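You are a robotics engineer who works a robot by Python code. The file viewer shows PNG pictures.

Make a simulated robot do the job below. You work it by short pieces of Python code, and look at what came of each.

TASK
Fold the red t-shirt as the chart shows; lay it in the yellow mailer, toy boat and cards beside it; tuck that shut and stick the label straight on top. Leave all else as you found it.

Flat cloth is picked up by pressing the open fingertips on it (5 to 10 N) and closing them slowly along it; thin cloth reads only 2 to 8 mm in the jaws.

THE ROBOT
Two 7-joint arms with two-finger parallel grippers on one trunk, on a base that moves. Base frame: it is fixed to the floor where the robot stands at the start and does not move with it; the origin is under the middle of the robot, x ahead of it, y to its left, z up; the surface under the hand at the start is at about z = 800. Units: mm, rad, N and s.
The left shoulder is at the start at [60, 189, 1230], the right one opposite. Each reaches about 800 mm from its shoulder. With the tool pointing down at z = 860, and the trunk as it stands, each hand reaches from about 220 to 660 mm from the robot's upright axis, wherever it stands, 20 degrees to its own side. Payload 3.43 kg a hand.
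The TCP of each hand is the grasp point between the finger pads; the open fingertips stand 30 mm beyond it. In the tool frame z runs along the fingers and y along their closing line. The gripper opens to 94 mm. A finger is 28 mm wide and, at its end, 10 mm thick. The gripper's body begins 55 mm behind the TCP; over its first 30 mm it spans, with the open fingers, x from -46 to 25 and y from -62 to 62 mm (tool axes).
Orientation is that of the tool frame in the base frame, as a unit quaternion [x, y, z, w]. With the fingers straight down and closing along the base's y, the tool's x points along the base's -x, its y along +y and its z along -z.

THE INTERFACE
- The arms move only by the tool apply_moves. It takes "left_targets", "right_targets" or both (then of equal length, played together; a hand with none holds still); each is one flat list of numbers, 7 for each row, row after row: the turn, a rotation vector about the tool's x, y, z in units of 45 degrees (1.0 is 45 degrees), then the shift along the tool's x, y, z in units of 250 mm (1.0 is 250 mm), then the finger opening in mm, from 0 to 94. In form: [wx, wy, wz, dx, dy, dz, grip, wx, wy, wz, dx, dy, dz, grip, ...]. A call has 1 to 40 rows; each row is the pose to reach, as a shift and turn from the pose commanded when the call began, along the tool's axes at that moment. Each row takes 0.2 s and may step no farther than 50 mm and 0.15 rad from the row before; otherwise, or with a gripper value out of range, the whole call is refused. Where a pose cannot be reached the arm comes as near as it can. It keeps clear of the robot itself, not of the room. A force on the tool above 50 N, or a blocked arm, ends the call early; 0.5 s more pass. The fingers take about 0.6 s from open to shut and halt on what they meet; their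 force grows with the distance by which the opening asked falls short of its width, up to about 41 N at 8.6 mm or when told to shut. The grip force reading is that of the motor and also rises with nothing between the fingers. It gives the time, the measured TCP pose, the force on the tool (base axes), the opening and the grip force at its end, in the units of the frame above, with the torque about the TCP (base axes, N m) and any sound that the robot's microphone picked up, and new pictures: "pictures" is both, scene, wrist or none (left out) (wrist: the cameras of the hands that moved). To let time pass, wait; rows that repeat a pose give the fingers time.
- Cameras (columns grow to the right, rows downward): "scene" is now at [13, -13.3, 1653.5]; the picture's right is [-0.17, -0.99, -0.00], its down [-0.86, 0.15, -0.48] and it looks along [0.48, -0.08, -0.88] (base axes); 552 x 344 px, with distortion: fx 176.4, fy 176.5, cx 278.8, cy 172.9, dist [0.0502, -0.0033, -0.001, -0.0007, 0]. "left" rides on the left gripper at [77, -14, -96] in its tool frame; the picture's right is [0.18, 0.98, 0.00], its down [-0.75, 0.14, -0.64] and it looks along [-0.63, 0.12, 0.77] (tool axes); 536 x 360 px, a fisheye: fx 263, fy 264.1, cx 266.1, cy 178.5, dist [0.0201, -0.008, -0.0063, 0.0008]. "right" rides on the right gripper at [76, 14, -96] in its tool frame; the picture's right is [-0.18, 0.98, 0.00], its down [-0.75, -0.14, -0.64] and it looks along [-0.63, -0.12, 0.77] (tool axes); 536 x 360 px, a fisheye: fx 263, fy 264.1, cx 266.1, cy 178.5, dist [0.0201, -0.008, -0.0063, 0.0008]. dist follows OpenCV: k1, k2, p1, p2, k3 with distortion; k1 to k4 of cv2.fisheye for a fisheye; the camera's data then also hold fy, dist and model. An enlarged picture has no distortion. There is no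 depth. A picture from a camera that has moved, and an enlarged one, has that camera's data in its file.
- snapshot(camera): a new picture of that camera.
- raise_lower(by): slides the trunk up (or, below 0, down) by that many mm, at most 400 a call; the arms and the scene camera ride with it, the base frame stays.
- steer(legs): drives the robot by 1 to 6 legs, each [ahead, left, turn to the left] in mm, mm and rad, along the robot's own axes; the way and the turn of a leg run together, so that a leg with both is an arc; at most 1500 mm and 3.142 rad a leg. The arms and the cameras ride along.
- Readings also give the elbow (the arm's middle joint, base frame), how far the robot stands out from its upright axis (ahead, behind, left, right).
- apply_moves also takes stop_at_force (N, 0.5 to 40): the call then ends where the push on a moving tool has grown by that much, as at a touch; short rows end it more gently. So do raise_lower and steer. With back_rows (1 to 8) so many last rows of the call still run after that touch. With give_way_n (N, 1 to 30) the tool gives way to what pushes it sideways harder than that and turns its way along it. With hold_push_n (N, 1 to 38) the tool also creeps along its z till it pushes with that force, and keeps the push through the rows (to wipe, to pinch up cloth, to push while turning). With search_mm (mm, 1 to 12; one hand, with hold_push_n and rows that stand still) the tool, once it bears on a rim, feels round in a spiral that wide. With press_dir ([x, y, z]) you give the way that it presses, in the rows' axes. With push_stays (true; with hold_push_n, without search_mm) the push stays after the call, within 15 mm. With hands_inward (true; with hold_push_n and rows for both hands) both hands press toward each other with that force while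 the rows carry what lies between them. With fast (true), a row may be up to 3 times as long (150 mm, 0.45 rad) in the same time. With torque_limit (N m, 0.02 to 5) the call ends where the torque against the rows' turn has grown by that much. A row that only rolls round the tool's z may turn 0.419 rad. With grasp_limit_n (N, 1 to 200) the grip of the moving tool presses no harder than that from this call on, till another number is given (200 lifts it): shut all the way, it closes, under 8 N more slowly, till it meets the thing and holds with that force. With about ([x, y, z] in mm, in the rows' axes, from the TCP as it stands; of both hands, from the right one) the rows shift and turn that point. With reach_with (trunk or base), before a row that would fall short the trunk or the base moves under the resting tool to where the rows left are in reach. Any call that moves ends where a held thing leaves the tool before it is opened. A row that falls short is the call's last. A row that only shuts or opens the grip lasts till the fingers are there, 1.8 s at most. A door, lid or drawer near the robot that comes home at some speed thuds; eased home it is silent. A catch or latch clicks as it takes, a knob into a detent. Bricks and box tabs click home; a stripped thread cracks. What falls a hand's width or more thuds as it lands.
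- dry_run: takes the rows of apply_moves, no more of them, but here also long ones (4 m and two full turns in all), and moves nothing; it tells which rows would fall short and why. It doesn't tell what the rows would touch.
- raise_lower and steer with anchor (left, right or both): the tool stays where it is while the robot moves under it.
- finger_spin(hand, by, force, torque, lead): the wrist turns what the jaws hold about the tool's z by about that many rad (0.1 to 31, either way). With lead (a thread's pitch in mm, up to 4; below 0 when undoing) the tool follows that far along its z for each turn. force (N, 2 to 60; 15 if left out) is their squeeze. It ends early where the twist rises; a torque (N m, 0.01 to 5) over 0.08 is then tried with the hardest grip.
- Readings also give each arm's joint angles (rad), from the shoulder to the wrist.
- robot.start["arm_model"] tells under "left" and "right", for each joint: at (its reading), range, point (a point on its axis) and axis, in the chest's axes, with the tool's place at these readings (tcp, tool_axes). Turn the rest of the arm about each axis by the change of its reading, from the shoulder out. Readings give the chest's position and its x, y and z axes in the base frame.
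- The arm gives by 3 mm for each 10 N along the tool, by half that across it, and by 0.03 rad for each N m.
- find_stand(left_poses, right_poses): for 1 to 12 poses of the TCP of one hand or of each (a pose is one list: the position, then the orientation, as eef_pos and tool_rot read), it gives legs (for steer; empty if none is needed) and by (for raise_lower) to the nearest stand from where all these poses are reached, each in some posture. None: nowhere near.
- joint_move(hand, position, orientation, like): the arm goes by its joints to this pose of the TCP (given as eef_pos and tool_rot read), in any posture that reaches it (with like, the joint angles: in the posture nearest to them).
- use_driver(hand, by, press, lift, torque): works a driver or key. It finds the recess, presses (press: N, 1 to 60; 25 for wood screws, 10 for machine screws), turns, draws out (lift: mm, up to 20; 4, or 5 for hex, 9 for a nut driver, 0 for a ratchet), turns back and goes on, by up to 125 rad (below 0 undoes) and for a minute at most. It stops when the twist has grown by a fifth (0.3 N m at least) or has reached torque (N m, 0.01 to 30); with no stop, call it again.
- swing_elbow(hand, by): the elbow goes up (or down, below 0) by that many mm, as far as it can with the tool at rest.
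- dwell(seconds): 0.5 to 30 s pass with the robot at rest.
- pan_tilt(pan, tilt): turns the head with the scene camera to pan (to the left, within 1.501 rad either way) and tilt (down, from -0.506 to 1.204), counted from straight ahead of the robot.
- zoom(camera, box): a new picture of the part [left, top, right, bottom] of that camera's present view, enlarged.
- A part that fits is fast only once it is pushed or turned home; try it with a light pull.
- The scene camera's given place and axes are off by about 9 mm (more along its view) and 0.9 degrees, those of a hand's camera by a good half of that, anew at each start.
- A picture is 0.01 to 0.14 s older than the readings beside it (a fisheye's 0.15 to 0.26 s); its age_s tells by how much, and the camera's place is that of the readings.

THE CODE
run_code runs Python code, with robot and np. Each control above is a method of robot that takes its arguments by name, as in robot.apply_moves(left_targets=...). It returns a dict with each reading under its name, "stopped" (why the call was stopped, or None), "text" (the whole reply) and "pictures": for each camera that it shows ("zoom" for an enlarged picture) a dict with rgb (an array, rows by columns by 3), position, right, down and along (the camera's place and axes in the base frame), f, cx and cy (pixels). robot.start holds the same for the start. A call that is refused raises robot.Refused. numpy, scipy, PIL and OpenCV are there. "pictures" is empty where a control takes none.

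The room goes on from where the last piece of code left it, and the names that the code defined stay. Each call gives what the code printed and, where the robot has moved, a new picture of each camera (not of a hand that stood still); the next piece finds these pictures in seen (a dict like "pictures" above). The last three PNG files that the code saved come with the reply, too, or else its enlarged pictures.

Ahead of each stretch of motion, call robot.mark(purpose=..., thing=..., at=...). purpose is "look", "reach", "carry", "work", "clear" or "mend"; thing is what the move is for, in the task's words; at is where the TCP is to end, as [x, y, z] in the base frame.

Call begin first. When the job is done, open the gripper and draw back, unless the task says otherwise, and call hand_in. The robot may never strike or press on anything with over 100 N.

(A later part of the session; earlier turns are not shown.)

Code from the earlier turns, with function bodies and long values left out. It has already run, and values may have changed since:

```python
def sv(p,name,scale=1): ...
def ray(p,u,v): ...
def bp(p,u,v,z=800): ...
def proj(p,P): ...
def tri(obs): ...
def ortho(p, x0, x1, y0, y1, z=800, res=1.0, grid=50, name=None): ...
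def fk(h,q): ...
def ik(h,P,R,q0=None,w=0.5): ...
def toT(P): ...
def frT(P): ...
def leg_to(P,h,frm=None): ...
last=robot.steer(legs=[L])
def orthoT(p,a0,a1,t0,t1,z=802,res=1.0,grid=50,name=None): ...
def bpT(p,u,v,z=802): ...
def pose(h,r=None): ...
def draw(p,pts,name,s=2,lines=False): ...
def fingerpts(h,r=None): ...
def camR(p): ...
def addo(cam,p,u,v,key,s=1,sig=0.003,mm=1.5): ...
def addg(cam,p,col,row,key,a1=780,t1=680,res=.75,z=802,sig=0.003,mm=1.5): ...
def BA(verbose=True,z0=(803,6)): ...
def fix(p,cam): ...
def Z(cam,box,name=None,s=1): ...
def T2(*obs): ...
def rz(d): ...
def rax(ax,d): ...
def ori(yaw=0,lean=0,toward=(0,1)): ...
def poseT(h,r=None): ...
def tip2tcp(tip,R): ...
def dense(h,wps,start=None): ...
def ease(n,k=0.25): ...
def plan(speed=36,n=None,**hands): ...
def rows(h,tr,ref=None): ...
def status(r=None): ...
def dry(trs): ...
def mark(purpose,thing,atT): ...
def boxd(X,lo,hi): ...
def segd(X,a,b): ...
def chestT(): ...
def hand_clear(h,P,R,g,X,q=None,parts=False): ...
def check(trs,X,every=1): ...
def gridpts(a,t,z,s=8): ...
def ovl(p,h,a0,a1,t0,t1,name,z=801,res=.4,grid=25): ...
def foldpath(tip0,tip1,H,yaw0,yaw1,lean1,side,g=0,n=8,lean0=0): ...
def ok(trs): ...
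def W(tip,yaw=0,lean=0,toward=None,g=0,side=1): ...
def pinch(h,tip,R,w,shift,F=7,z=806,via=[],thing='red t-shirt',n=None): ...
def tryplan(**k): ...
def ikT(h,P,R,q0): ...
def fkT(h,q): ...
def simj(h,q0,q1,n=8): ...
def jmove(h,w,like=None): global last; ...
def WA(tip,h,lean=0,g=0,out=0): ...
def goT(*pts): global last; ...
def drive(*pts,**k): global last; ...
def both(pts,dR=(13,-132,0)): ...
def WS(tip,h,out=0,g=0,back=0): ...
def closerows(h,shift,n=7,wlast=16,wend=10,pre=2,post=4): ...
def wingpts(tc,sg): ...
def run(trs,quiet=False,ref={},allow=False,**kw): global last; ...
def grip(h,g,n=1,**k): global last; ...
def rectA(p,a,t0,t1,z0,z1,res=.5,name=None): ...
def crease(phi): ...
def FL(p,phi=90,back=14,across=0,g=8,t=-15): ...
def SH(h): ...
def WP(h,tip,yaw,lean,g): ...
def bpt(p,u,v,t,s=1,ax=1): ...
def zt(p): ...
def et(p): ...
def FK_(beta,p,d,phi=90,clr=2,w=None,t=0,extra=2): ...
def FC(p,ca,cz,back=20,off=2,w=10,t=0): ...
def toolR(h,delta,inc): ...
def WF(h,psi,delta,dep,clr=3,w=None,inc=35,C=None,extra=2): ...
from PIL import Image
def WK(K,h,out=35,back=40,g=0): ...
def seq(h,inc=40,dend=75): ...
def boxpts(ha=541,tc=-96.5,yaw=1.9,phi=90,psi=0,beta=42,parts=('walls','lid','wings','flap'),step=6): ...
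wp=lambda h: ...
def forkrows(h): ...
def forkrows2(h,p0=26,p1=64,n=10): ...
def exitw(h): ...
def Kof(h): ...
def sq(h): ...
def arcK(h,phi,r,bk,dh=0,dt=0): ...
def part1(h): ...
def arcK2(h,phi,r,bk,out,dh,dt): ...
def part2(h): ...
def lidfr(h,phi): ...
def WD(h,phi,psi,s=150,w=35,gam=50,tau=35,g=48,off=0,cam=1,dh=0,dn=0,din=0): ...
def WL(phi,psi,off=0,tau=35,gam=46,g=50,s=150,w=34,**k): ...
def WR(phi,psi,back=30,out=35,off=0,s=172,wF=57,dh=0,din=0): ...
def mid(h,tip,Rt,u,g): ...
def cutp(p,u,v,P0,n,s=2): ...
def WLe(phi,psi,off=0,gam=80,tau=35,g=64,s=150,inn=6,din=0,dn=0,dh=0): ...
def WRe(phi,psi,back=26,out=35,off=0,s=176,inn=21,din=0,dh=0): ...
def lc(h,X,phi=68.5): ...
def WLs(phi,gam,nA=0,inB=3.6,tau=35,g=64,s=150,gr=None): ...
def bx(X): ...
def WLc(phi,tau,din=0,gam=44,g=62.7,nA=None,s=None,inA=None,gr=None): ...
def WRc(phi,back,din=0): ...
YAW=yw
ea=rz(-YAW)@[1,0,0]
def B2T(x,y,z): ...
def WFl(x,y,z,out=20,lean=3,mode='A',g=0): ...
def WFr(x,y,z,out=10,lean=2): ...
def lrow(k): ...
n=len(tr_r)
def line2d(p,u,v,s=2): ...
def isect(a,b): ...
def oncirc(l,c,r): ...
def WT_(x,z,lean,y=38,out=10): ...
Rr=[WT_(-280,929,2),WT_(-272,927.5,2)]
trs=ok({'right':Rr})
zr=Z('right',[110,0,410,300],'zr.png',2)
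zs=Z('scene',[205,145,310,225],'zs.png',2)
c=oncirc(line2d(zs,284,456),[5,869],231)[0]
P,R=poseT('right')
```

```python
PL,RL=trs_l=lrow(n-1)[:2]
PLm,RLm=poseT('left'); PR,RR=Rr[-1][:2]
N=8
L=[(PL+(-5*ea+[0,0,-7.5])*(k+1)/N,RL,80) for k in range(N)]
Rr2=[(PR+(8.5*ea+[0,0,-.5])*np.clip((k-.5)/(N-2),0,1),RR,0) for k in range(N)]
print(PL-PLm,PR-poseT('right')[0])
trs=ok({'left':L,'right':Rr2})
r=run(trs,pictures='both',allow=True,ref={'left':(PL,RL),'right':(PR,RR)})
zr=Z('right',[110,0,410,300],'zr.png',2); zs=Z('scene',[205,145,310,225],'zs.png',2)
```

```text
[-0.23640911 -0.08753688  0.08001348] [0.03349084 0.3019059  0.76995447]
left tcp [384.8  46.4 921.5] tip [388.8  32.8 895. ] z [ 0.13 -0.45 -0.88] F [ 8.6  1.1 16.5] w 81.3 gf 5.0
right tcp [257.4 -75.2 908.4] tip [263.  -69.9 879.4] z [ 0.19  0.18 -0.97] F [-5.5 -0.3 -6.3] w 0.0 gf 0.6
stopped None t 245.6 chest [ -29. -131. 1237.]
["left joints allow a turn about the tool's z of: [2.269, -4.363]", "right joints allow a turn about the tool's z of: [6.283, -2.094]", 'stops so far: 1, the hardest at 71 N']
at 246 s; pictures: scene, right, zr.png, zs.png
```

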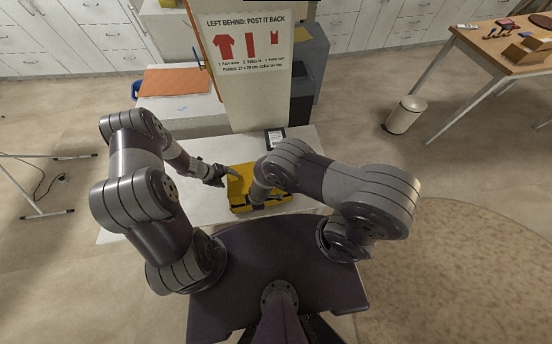

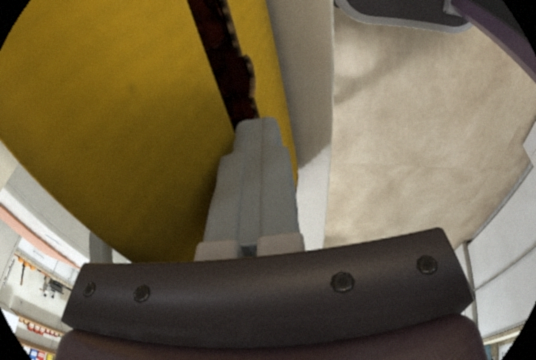

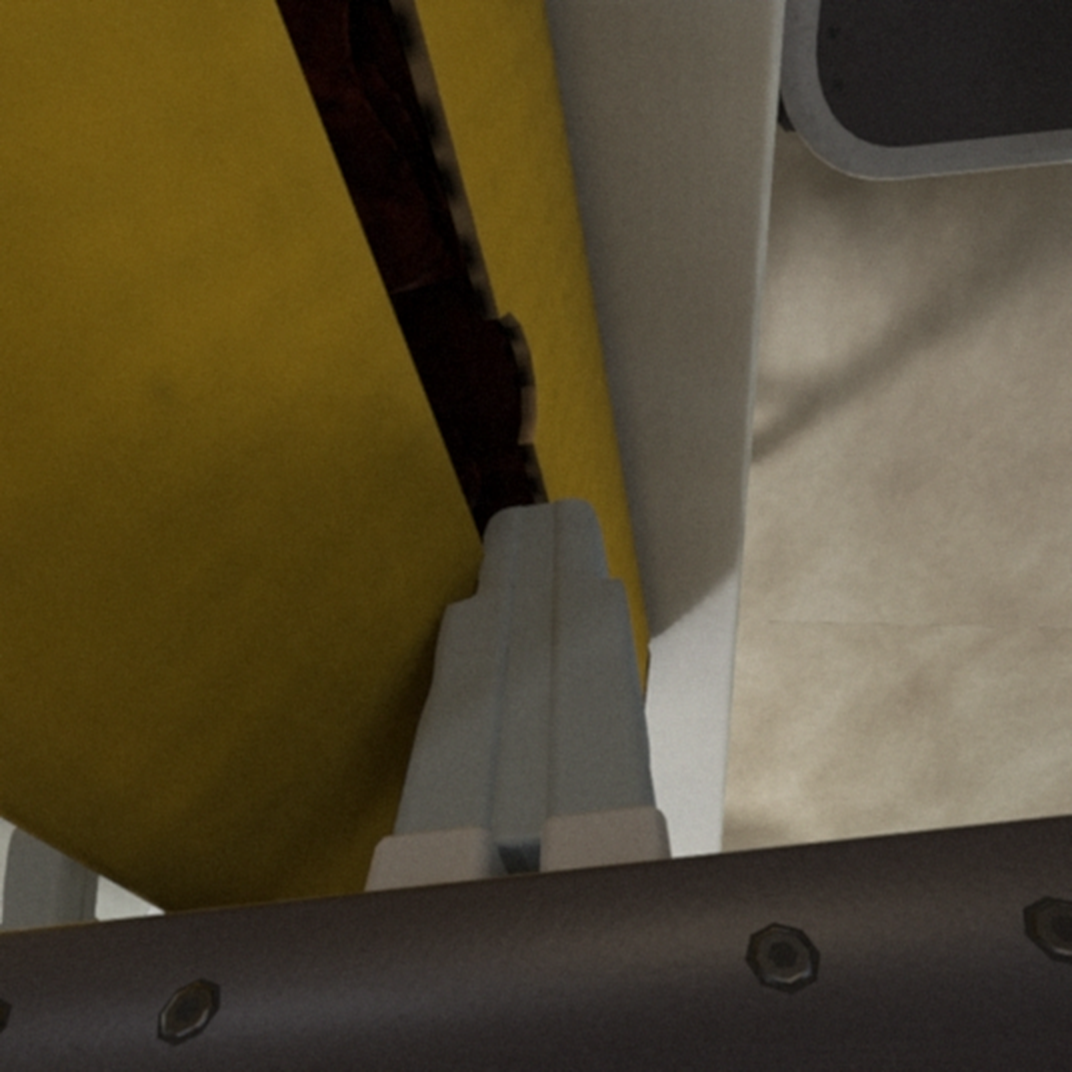

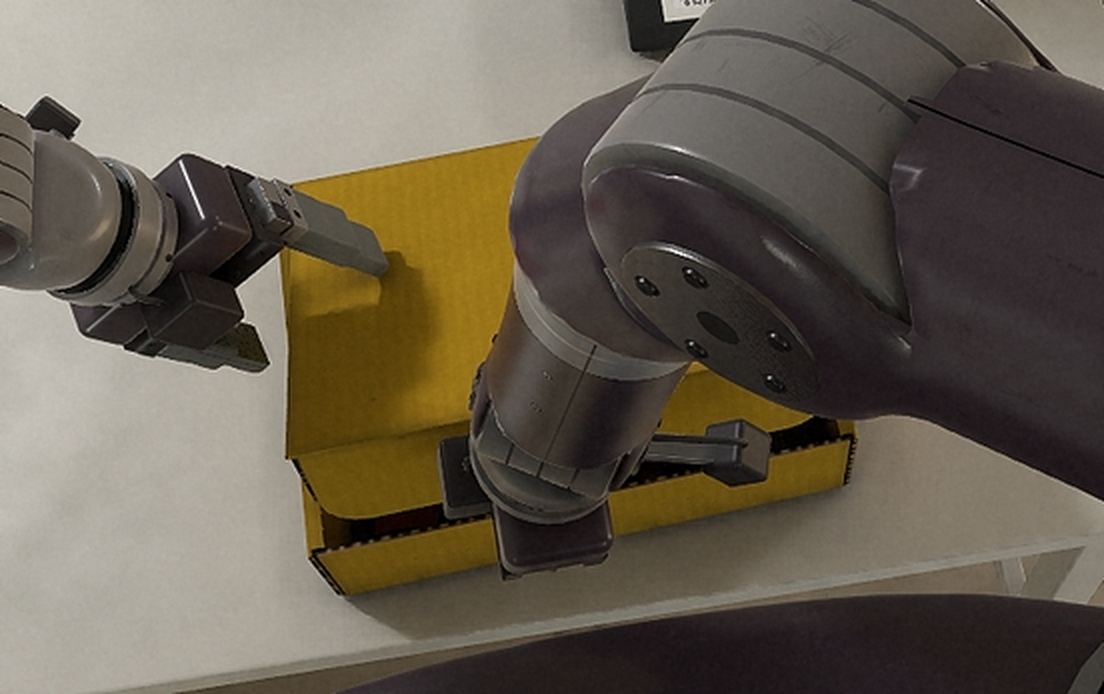

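```python
print('front by scene',bx(bpt(zs,307,554,868,2,2)),bx(bpt(zs,857,437,868,2,2)))
c=oncirc(line2d(zs,286,459),[4.5,869],231)[0]; print('crease',c,np.degrees(np.arctan2(c[1]-869,4.5-c[0])).round(1))
for z in(866,869): print('wall outer',bx(bpt(zr,413,0,z,2,2)),bx(bpt(zr,551,500,z,2,2)),'inner',bx(bpt(zr,388,0,z,2,2)),bx(bpt(zr,534,500,z,2,2)))
print('bottom',bx(bpt(zr,541,0,799,2,2)),bx(bpt(zr,649,645,799,2,2)))
for z in(888,892): print('flap edge',bx(bpt(zr,275,0,z,2,2)),bx(bpt(zr,482,542,z,2,2)),'scene',bx(bpt(zs,360,519,z,2,2)))
P,R=poseT('right'); print('finger far face',bx(P+R@[0,np.sign(R[:,1]@ea)*10,30]),'cam',bx(toT(zr['position'])))
print([bx(P+R@[x,y,30]) for x in(-14,14) for y in(-10,10)])
```

```text
front by scene [-223.6  152.3  868. ] [-227.  -148.2  868. ]
crease [-207.8  960.2] 23.2
wall outer [-219.4  -43.4  866. ] [-220.    31.2  866. ] inner [-216.2  -44.1  866. ] [-216.4   30.9  866. ]
wall outer [-220.4  -43.6  869. ] [-221.    29.1  869. ] inner [-217.3  -44.2  869. ] [-217.6   28.8  869. ]
bottom [-220.5  -35.1  799. ] [-220.2  150.6  799. ]
flap edge [-213.   -47.3  888. ] [-213.3   23.1  888. ] scene [-218.5  119.5  888. ]
flap edge [-215.   -47.5  892. ] [-215.3   19.9  892. ] scene [-220.   118.8  892. ]
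finger far face [-212.4   36.8  881.4] cam [-259.1  -49.5  977.5]
[array([-212.4,   50.6,  883.7]), array([-232. ,   51.2,  879.7]), array([-212.3,   23. ,  879.1]), array([-231.9,   23.6,  875.1])]
at 246 s; pictures: none, as the robot has not moved
```

```python
PL2=L[-1][0]; PR2=Rr2[-1][0]
N=10
L3=[(PL2+(-3*ea+[0,0,-13])*(k+1)/N,RL,80) for k in range(N)]
Rr3=[(PR2+ea*(1.2*min(1,(k+1)/3)-2.5*max(0,(k-6)/3)),RR,0) for k in range(N)]
r=run({'left':L3,'right':Rr3},pictures='both',allow=True,ref={'left':(PL2,RL),'right':(PR2,RR)},stop_at_force=12)
zr=Z('right',[110,0,410,300],'zr.png',2); zs=Z('scene',[205,145,310,225],'zs.png',2)
```

```text
left tcp [378.3  46.1 906.6] tip [382.1  32.5 880.1] z [ 0.13 -0.45 -0.88] F [ 2.5  1.1 13.1] w 80.9 gf 3.0
right tcp [256.5 -74.5 909.4] tip [262.2 -69.1 880.4] z [ 0.19  0.18 -0.97] F [-4.9 -0.1 -4.3] w 0.0 gf 0.1
stopped None t 248.1 chest [ -30. -131. 1236.]
["left joints allow a turn about the tool's z of: [2.269, -4.538]", "right joints allow a turn about the tool's z of: [6.283, -2.094]", 'stops so far: 1, the hardest at 71 N']
at 248 s; pictures: scene, left, zr.png, zs.png
```

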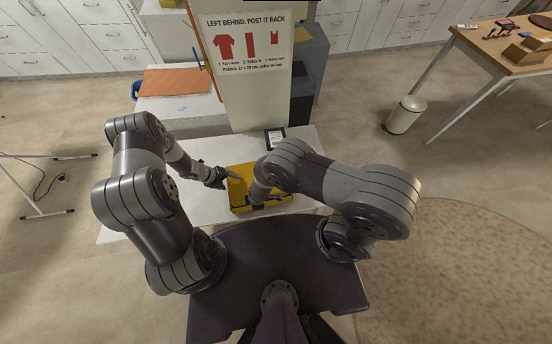

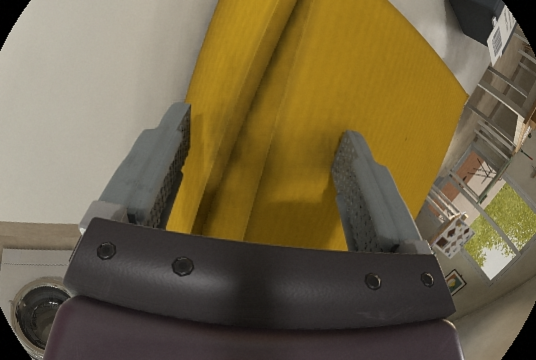

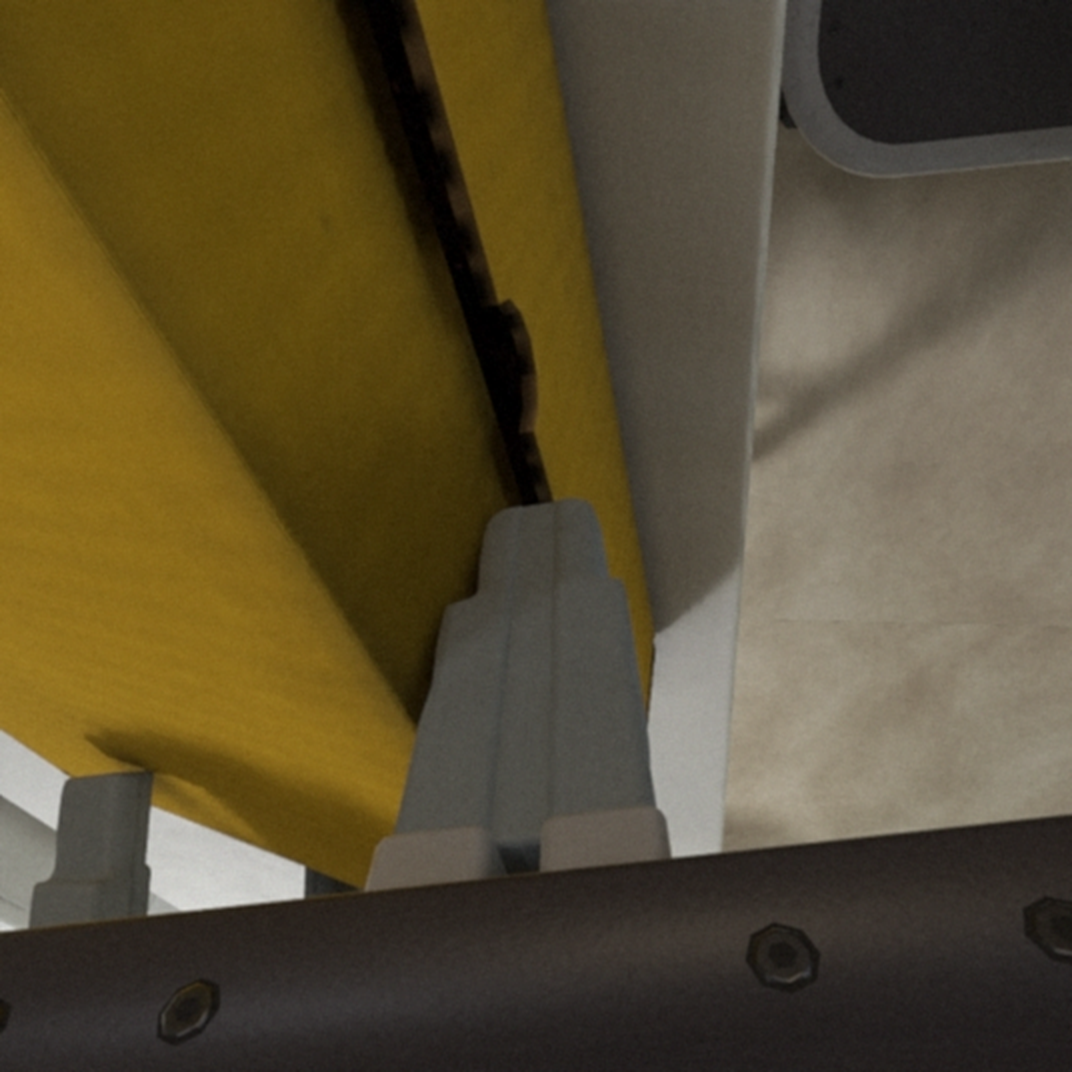

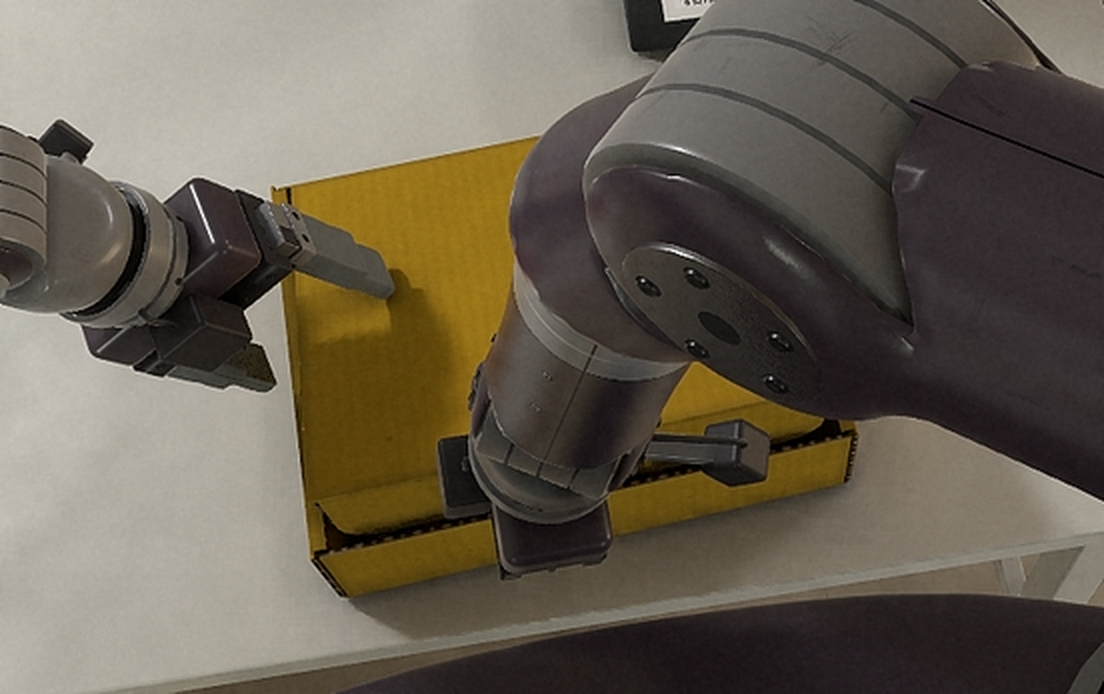

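```python
print('front by scene',bx(bpt(zs,310,556,868,2,2)),bx(bpt(zs,858,436,868,2,2)))
c=oncirc(line2d(zs,314,503),[4,869],231)[0]; print('crease',c,np.degrees(np.arctan2(c[1]-869,4-c[0])).round(1))
for u,v in[(0,85),(415,720)]: print('crease right',oncirc(line2d(zr,u,v),[9,869],231)[0], isect(line2d(zr,u,v),(np.array([-215.,0]),np.array([0,1.]))))
for u,v in[(335,0),(365,0),(388,0),(415,0)]: print(u,[isect(line2d(zr,u,v),(np.array([x,0]),np.array([0,1.]))) for x in(-213.,-216.)])
zz=Z('right',[190,0,290,100],None,2); im=np.clip((zz['rgb']/255.)**.5*255,0,255).astype(np.uint8); Image.fromarray(im).resize((1072,1072)).save('zz.png')
zy=Z('scene',[228,195,256,218],'zy.png',2)
```

```text
front by scene [-225.4  151.   868. ] [-226.9 -148.7  868. ]
crease [-219.9  926. ] 14.3
crease right [-214.   929.3] [-215.   930.4]
crease right [-214.3  928.1] [-215.   928.9]
335 [array([-213. ,  873.8]), array([-216. ,  880.5])]
365 [array([-213.,  865.]), array([-216. ,  872.3])]
388 [array([-213. ,  857.3]), array([-216. ,  865.1])]
415 [array([-213.,  847.]), array([-216. ,  855.4])]
at 248 s; pictures: zz.png, zy.png
```

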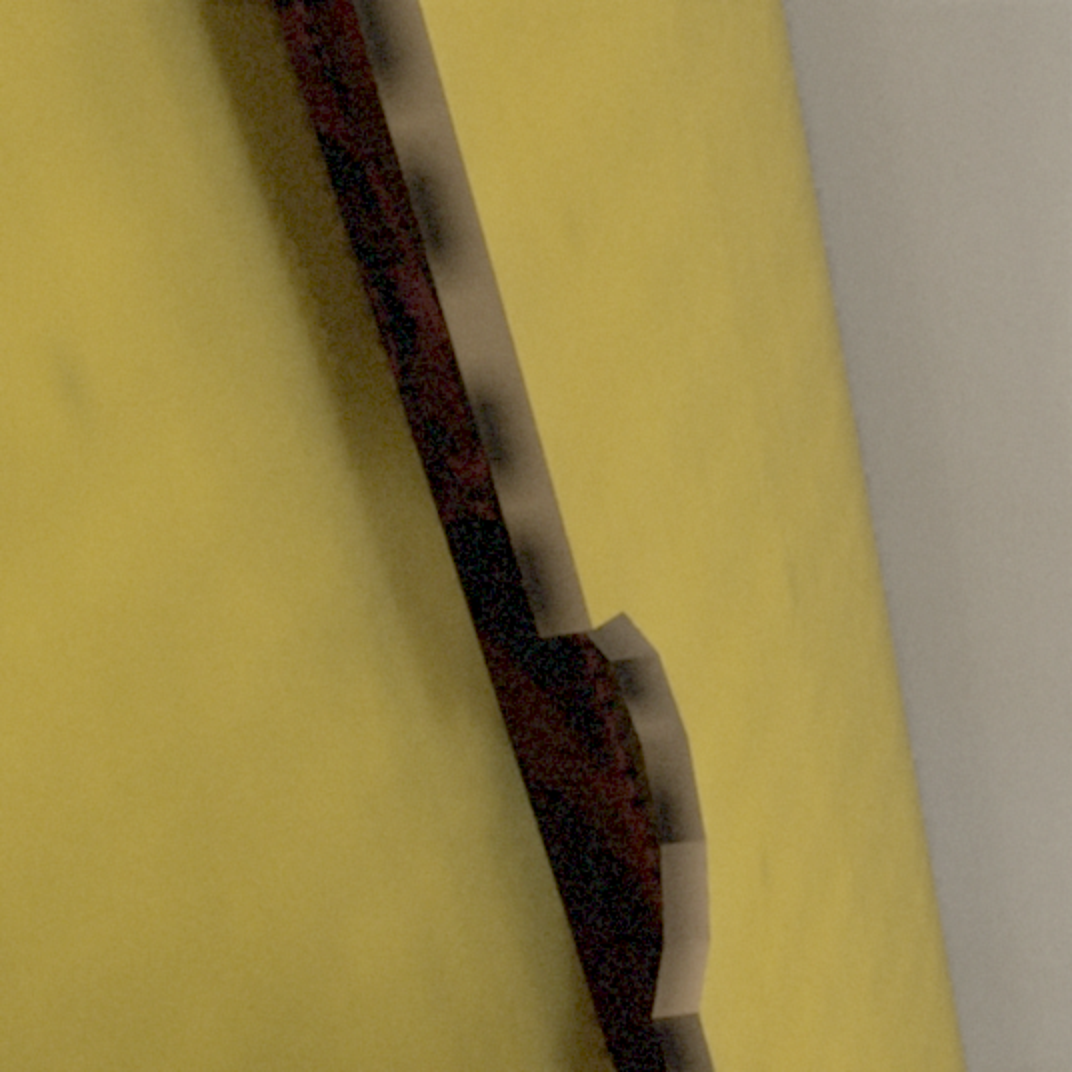

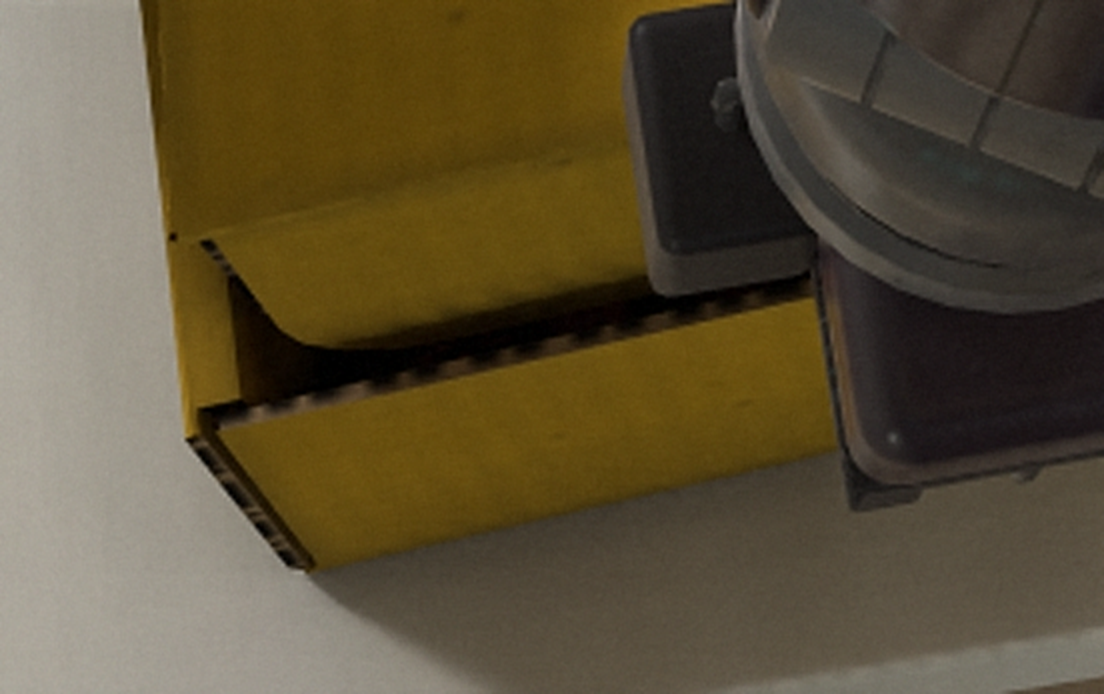

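```python
PL3=L3[-1][0]; PR3=Rr3[-1][0]
N=9; U=np.array([.08,.17,.27,.38,.52,.67,.82,.94,1])
L4=[(PL3+(-3.0*ea+[0,0,-18.5])*u,RL,80) for u in U]
rx=[-.3,-1,-2.5,-6,-12,-18,-22,-24,-24]; rzz=[0,0,0,0,2,8,17,26,31]
Rr4=[(PR3+ea*x+[0,0,z],RR,0) for x,z in zip(rx,rzz)]
mark('work',"mailer's lid and tuck flap",L4[-1][0])
r=run({'left':L4,'right':Rr4},pictures='both',allow=True,ref={'left':(PL3,RL),'right':(PR3,RR)})
zr=Z('right',[110,0,410,300],'zr.png',2); zs=Z('scene',[205,145,310,225],'zs.png',2)
```

```text
left tcp [375.5  45.7 885.2] tip [379.2  32.6 858.5] z [ 0.12 -0.44 -0.89] F [0.7 1.  6.1] w 80.6 gf 1.3
right tcp [234.2 -75.6 942.3] tip [240.1 -70.1 913.4] z [ 0.2   0.18 -0.96] F [-0.5  0.   0.3] w 0.0 gf 0.5
stopped None t 250.3 chest [ -29. -131. 1236.]
["left joints allow a turn about the tool's z of: [2.269, -4.538]", "right joints allow a turn about the tool's z of: [0.873, -2.094]", 'stops so far: 1, the hardest at 71 N']
at 250 s; pictures: scene, right, left, zr.png, zs.png
```

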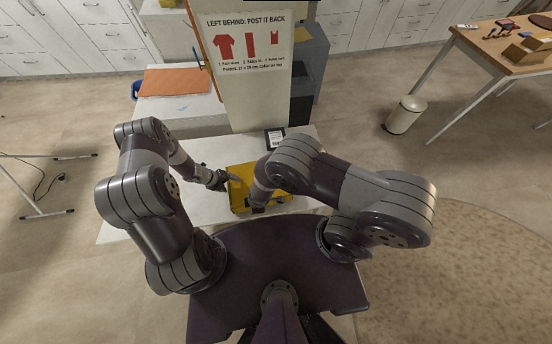

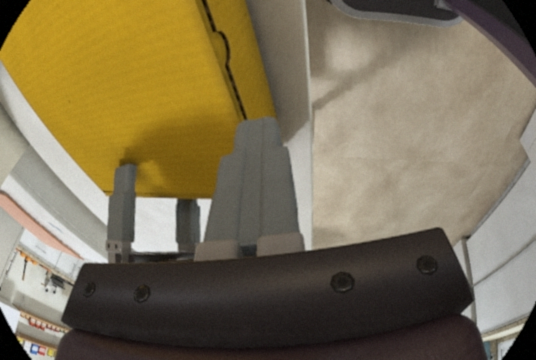

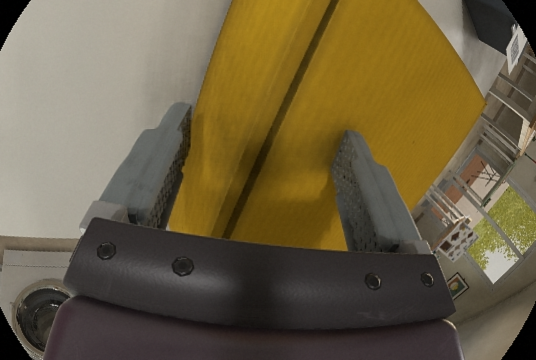

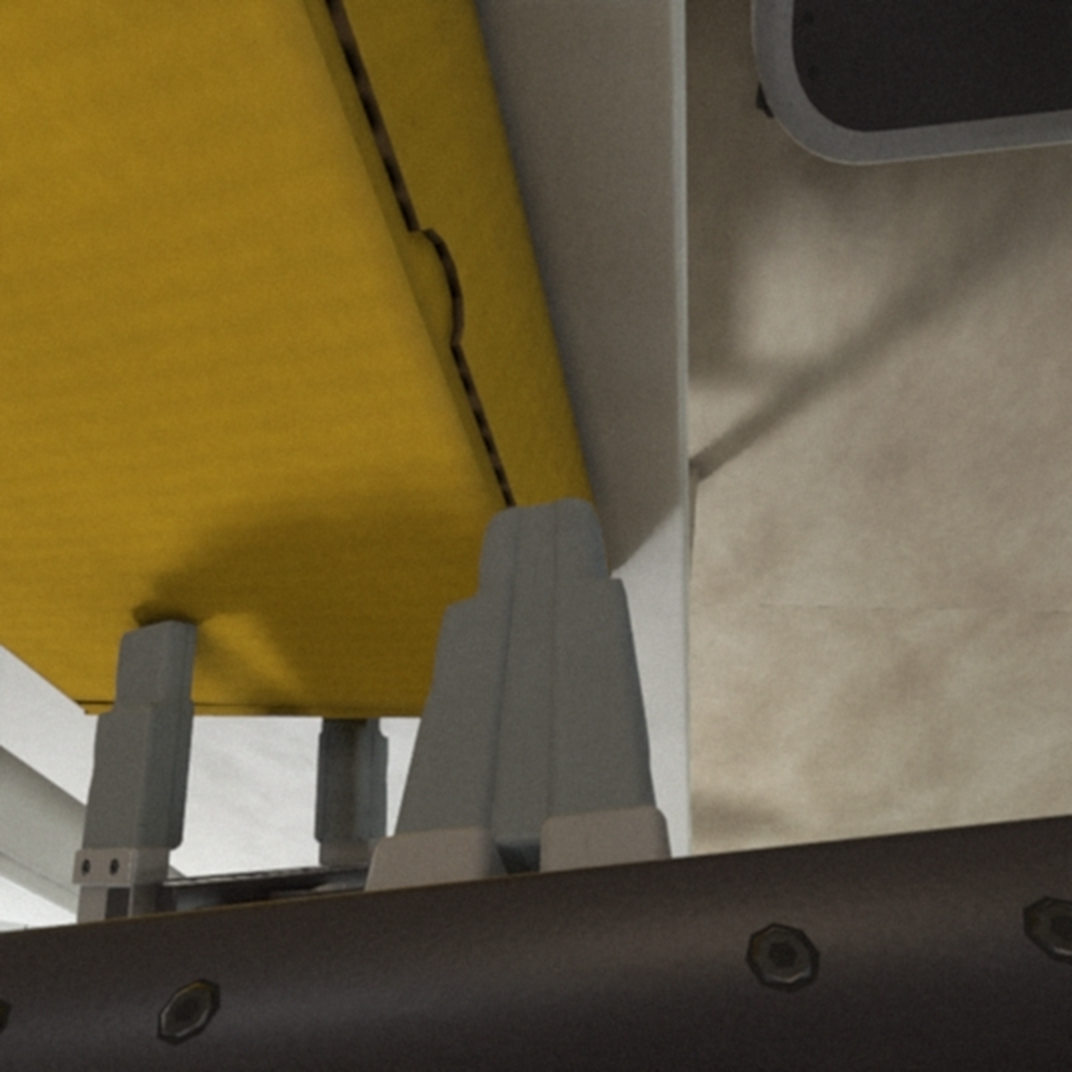

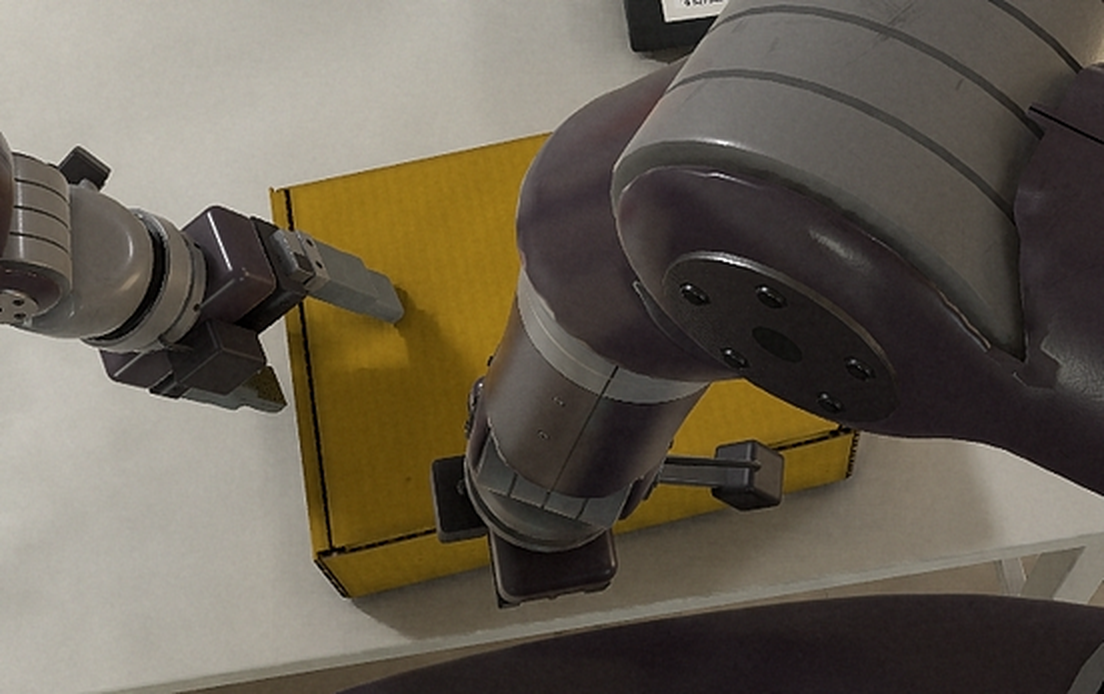

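```python
for u,v in[(303,0),(485,505)]: print('crease',isect(line2d(zr,u,v),(np.array([-216.,0]),np.array([0,1.]))))
P,R=poseT('left'); print('A',P+R@np.array([-14,last['left_grip_width']/2,30]))
PL4=L4[-1][0]
L5=[(PL4+[0,0,-d],RL,80) for d in(1.5,3,4.5,6,7.5,9,10)]
r=run({'left':L5},pictures='both',allow=True,ref={'left':(PL4,RL)},stop_at_force=9)
print([l for l in last['text'].split('\n') if 'sound' in l or 'click' in l])
P,R=poseT('left'); print('A',P+R@np.array([-14,last['left_grip_width']/2,30]))
zr=Z('right',[110,0,410,300],'zr.png',2); zs=Z('scene',[205,145,310,225],'zs.png',2)
```

```text
crease [-216.   874.2]
crease [-216.   874.1]
A [377.3177443   -5.75995025 877.12107901]
left tcp [375.4  45.9 881.4] tip [379.4  32.5 854.8] z [ 0.13 -0.45 -0.89] F [ 0.8 -0.3  1.9] w 80.6 gf 0.6
right tcp [234.2 -75.7 942.2] tip [240.1 -70.2 913.3] z [ 0.2   0.18 -0.96] F [-0.6  0.1  0.6] w 0.0 gf 0.4
stopped stopped in row 7 (left hand): the force on the tool changed by as much as was asked; the commanded pose now lies on the row's line, as far along as the tool got t 252.2 chest [ -29. -131. 1236.]
["left joints allow a turn about the tool's z of: [2.269, -4.538]", 'stops so far: 1, the hardest at 71 N', "stopped in row 7 (left hand): the force on the tool changed by as much as was asked; the commanded pose now lies on the row's line, as far along as the tool got"]
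[]
A [377.16733152  -5.70692251 873.74564741]
at 252 s; pictures: scene, left, zr.png, zs.png
```

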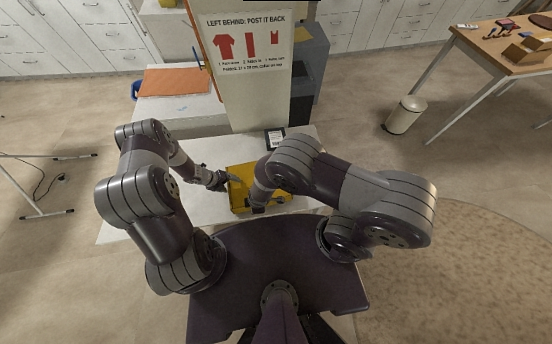

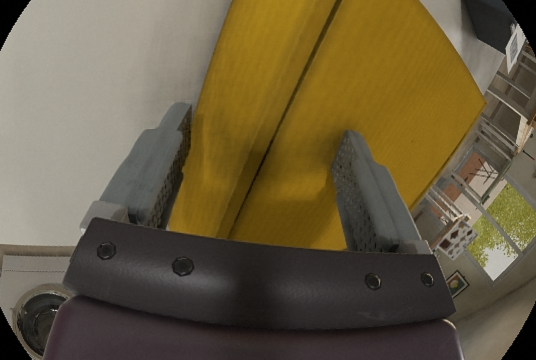

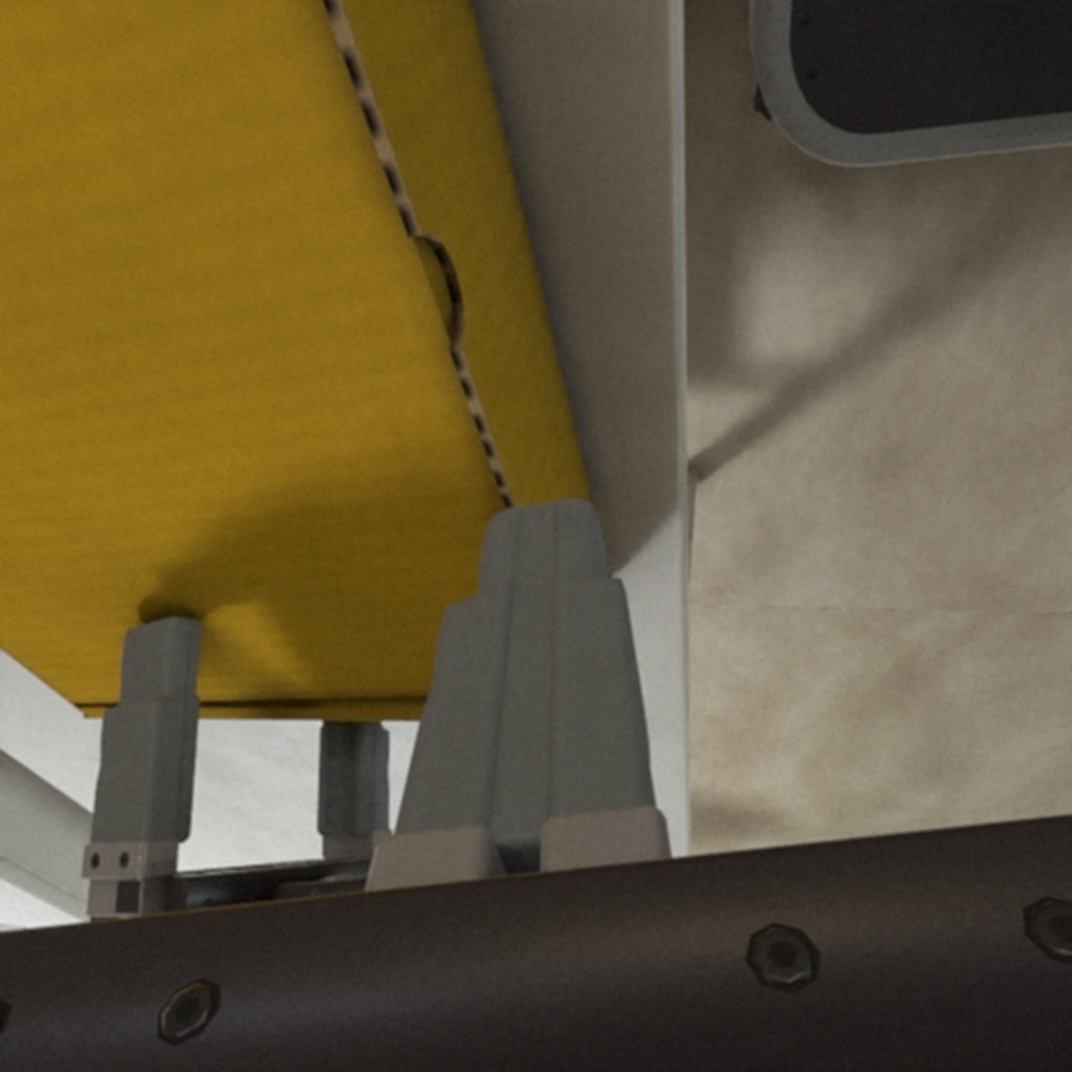

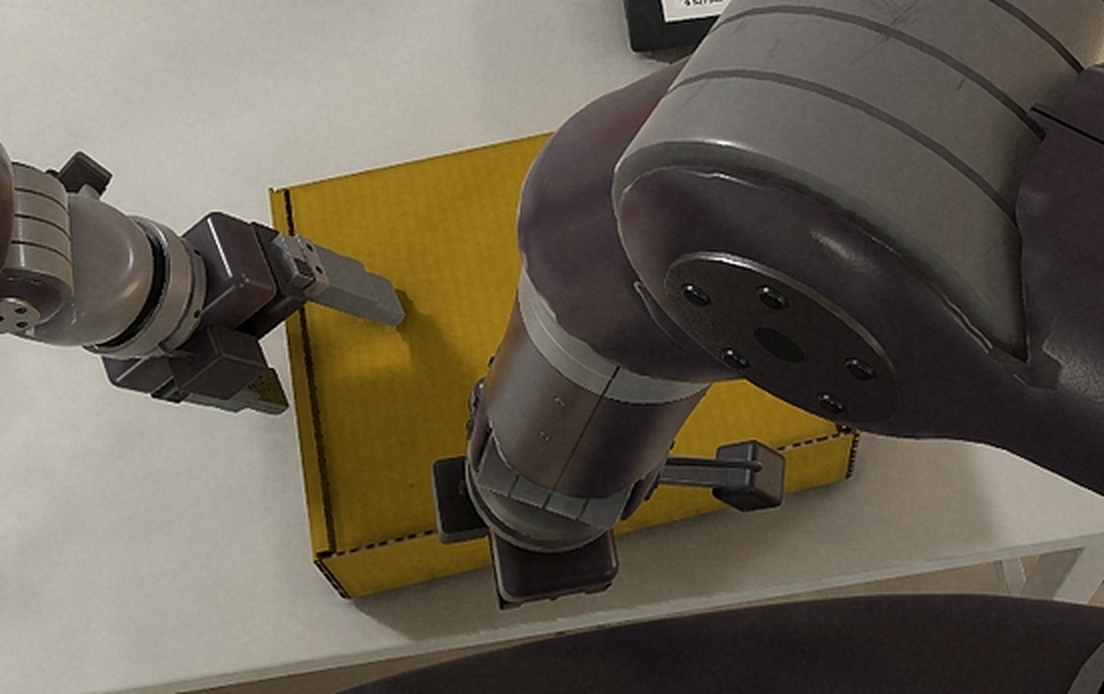

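```python
def WLab(tip,th=40,g=60,yaw=0.5):
    R=rz(yaw)@WA([0,0,0],'right',th-90,0,0)[1]; return (tip2tcp(tip,R),R,g)
print(WLab([0,0,0])[1].round(2))
BAR=np.array([600.,-228.,872.])   # right hand's told frame
ax=lambda th:np.array([np.cos(np.radians(th)),0,-np.sin(np.radians(th))])
pre=WLab(BAR-60*ax(40)); gr=WLab(BAR-11*ax(40))
w=[mid('right',[262,-85,945],pre[1],.1,10),mid('right',[420,-180,960],pre[1],.7,50),pre,gr]
def test(h,w,n=30):
    f,Ln=dense(h,w); tr=[f(u) for u in np.linspace(0,1,n+1)[1:]]
    r=robot.dry_run(**{h+'_targets':rows(h,tr)}); q=np.array(last[h+'_joint angles']); o=[]
    for x in tr: q,e,er=ikT(h,x[0],x[1],q); o.append(q.round(2))
    print(r['text'][:420]); return np.array(o)
o=test('right',w); print(o[::3],o[-1])
for th in(40,30):
    w2=w+[WLab([570,-228,960],40,0),WLab([345,-104,950],th,0,4.7),WLab([345,-104,885],th,0,4.7)]
    o=test('right',w2,40); print(o[24::3],o[-1])
```

```text
[[ 0.01 -0.64  0.77]
 [-1.   -0.01  0.01]
 [-0.   -0.77 -0.64]]
every row is in reach
[[-0.88 -0.03  1.33  1.57  1.33 -0.06 -2.08]
 [-0.82 -0.09  1.31  1.63  1.3  -0.11 -2.11]
 [-0.74 -0.17  1.41  1.57  1.22 -0.17 -2.12]
 [-0.65 -0.24  1.54  1.47  1.11 -0.23 -2.11]
 [-0.55 -0.26  1.65  1.34  1.   -0.27 -2.1 ]
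 [-0.46 -0.18  1.66  1.24  0.81 -0.32 -2.  ]
 [-0.38 -0.06  1.66  1.11  0.66 -0.37 -1.91]
 [-0.31  0.12  1.65  0.93  0.54 -0.42 -1.86]
 [-0.27  0.34  1.59  0.75  0.48 -0.43 -1.84]
 [-0.24  0.56  1.46  0.61  0.47 -0.4  -1.86]] [-0.23  0.73  1.36  0.53  0.48 -0.37 -1.87]
right hand would fall short: row 37, 38, 39, 40 (row 37: the arm would meet the robot's body; short by 6.0 mm and 0.0 rad; the last pose is in reach with the trunk moved by 50.0 mm; with reach_with the robot looks for a place from which the rows are in reach)
[[-0.25  0.29  1.48  0.83  0.55 -0.36 -1.93]
 [-0.36  0.11  1.6   0.99  0.6  -0.47 -1.9 ]
 [-0.59 -0.04  1.66  1.2   0.76 -0.61 -1.86]
 [-0.86 -0.08  1.65  1.32  0.97 -0.71 -1.84]
 [-0.97 -0.06  1.65  1.33  1.07 -0.75 -1.82]
 [-0.97  0.27  1.66  1.11  0.97 -0.81 -1.68]] [-0.97  0.27  1.66  1.11  0.97 -0.81 -1.68]
right hand would fall short: row 35, 36, 37, 38, 39, 40 (row 35: the arm would meet the robot's body; short by 16.0 mm and 0.017 rad; the last pose is in reach with the trunk moved by -200.0 mm; with reach_with the robot looks for a place from which the rows are in reach)
[[-0.25  0.28  1.49  0.83  0.54 -0.36 -1.93]
 [-0.37  0.1   1.63  0.97  0.57 -0.52 -1.86]
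 [-0.62  0.02  1.66  1.21  0.7  -0.77 -1.76]
 [-0.92  0.04  1.66  1.3   0.92 -0.94 -1.7 ]
 [-1.05  0.09  1.66  1.28  1.03 -0.99 -1.67]
 [-1.05  0.44  1.65  1.03  0.98 -1.04 -1.59]] [-1.05  0.44  1.65  1.03  0.98 -1.04 -1.59]
at 252 s; pictures: scene
```

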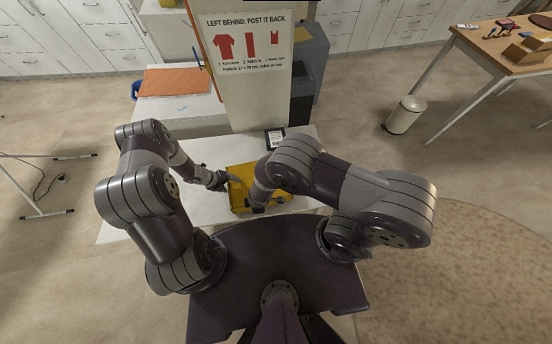

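```python
def WPr(tip,out=0,g=0,yaw=4.7,back=0):
    "left hand, closing along t, camera away from the robot"
    R=rz(yaw)@WS([0,0,0],'left',out,0,back)[1]@np.diag([-1,-1,1]); return (tip2tcp(tip,R),R,g)
P,R=poseT('left')
wl=[(P+[0,3,35],R,80),WPr([440,50,960],15,30,back=10)]
wr=[mid('right',[258,-83,940],pre[1],.08,8),mid('right',[400,-172,955],pre[1],.7,50),WLab(BAR-95*ax(40)+[0,3,4]),pre]
trs=ok(plan(speed=40,left=wl,right=wr)); print(len(trs['left']))
Xc=np.r_[boxpts(491,-89,YAW,0,90,90,parts=('walls','lid'),step=5)+[0,0,4]]
Xd=np.array([[a,t,z] for a in np.arange(600,706,6) for t in np.arange(-283,-164,6) for z in(871,850,830)]+[[a,t,871] for a in np.arange(566,600,3) for t in np.arange(-263,-186,4)])
XX=np.r_[Xc,Xd]; check(trs,XX,1)
```

```text
12
left [(9, 'f1'), (14, 'f2'), (16, 'f2'), (16, 'f2'), (24, 'f2'), (35, 'f2'), (45, 'f2'), (55, 'f2'), (65, 'f2'), (73, 'f2'), (77, 'f2'), (79, 'f2')] q [ 0.13  0.55  0.49  1.72 -2.24 -0.35 -0.92]
right [(53, 'f1'), (65, 'f1'), (67, 'f1'), (67, 'f1'), (66, 'f1'), (63, 'f1'), (61, 'f1'), (54, 'f1'), (43, 'f1'), (32, 'f1'), (25, 'f1'), (18, 'f1b')] q [-0.25  0.45  1.5   0.72  0.46 -0.43 -1.83]
at 252 s; pictures: scene
```

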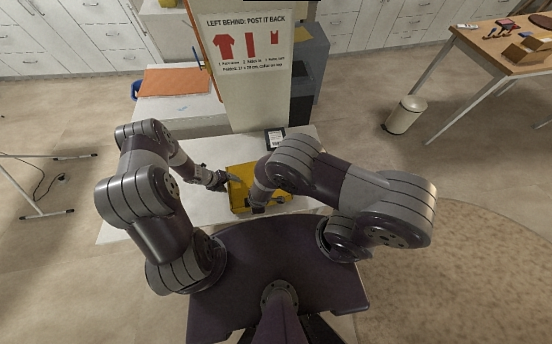

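```python
trs=ok(plan(speed=32,left=wl,right=wr))
mark('reach',"label",trs['right'][-1][0])
r=run(trs,pictures='both',allow=True)
print(last['right_joint angles'])
zr=Z('right',[110,0,410,300],'zr.png',2); zs=Z('scene',[205,120,310,225],'zs.png',2)
```

```text
left tcp [435.2  55.9 986.7] tip [440.5  48.8 958. ] z [ 0.18 -0.24 -0.96] F [ 0.  -0.3 -0.2] w 31.2 gf 0.0
right tcp [ 530.9 -228.9  929.1] tip [ 553.9 -228.7  909.8] z [ 0.77  0.01 -0.64] F [-0.4  0.3  0.2] w 60.0 gf 0.1
stopped None t 255.7 chest [ -28. -132. 1240.]
["left joints allow a turn about the tool's z of: [2.443, -4.014]", "right joints allow a turn about the tool's z of: [4.887, -1.222]", 'stops so far: 1, the hardest at 71 N']
[-0.255, 0.517, 1.346, 0.901, 0.398, -0.513, -1.759]
at 256 s; pictures: scene, right, left, zr.png, zs.png
```

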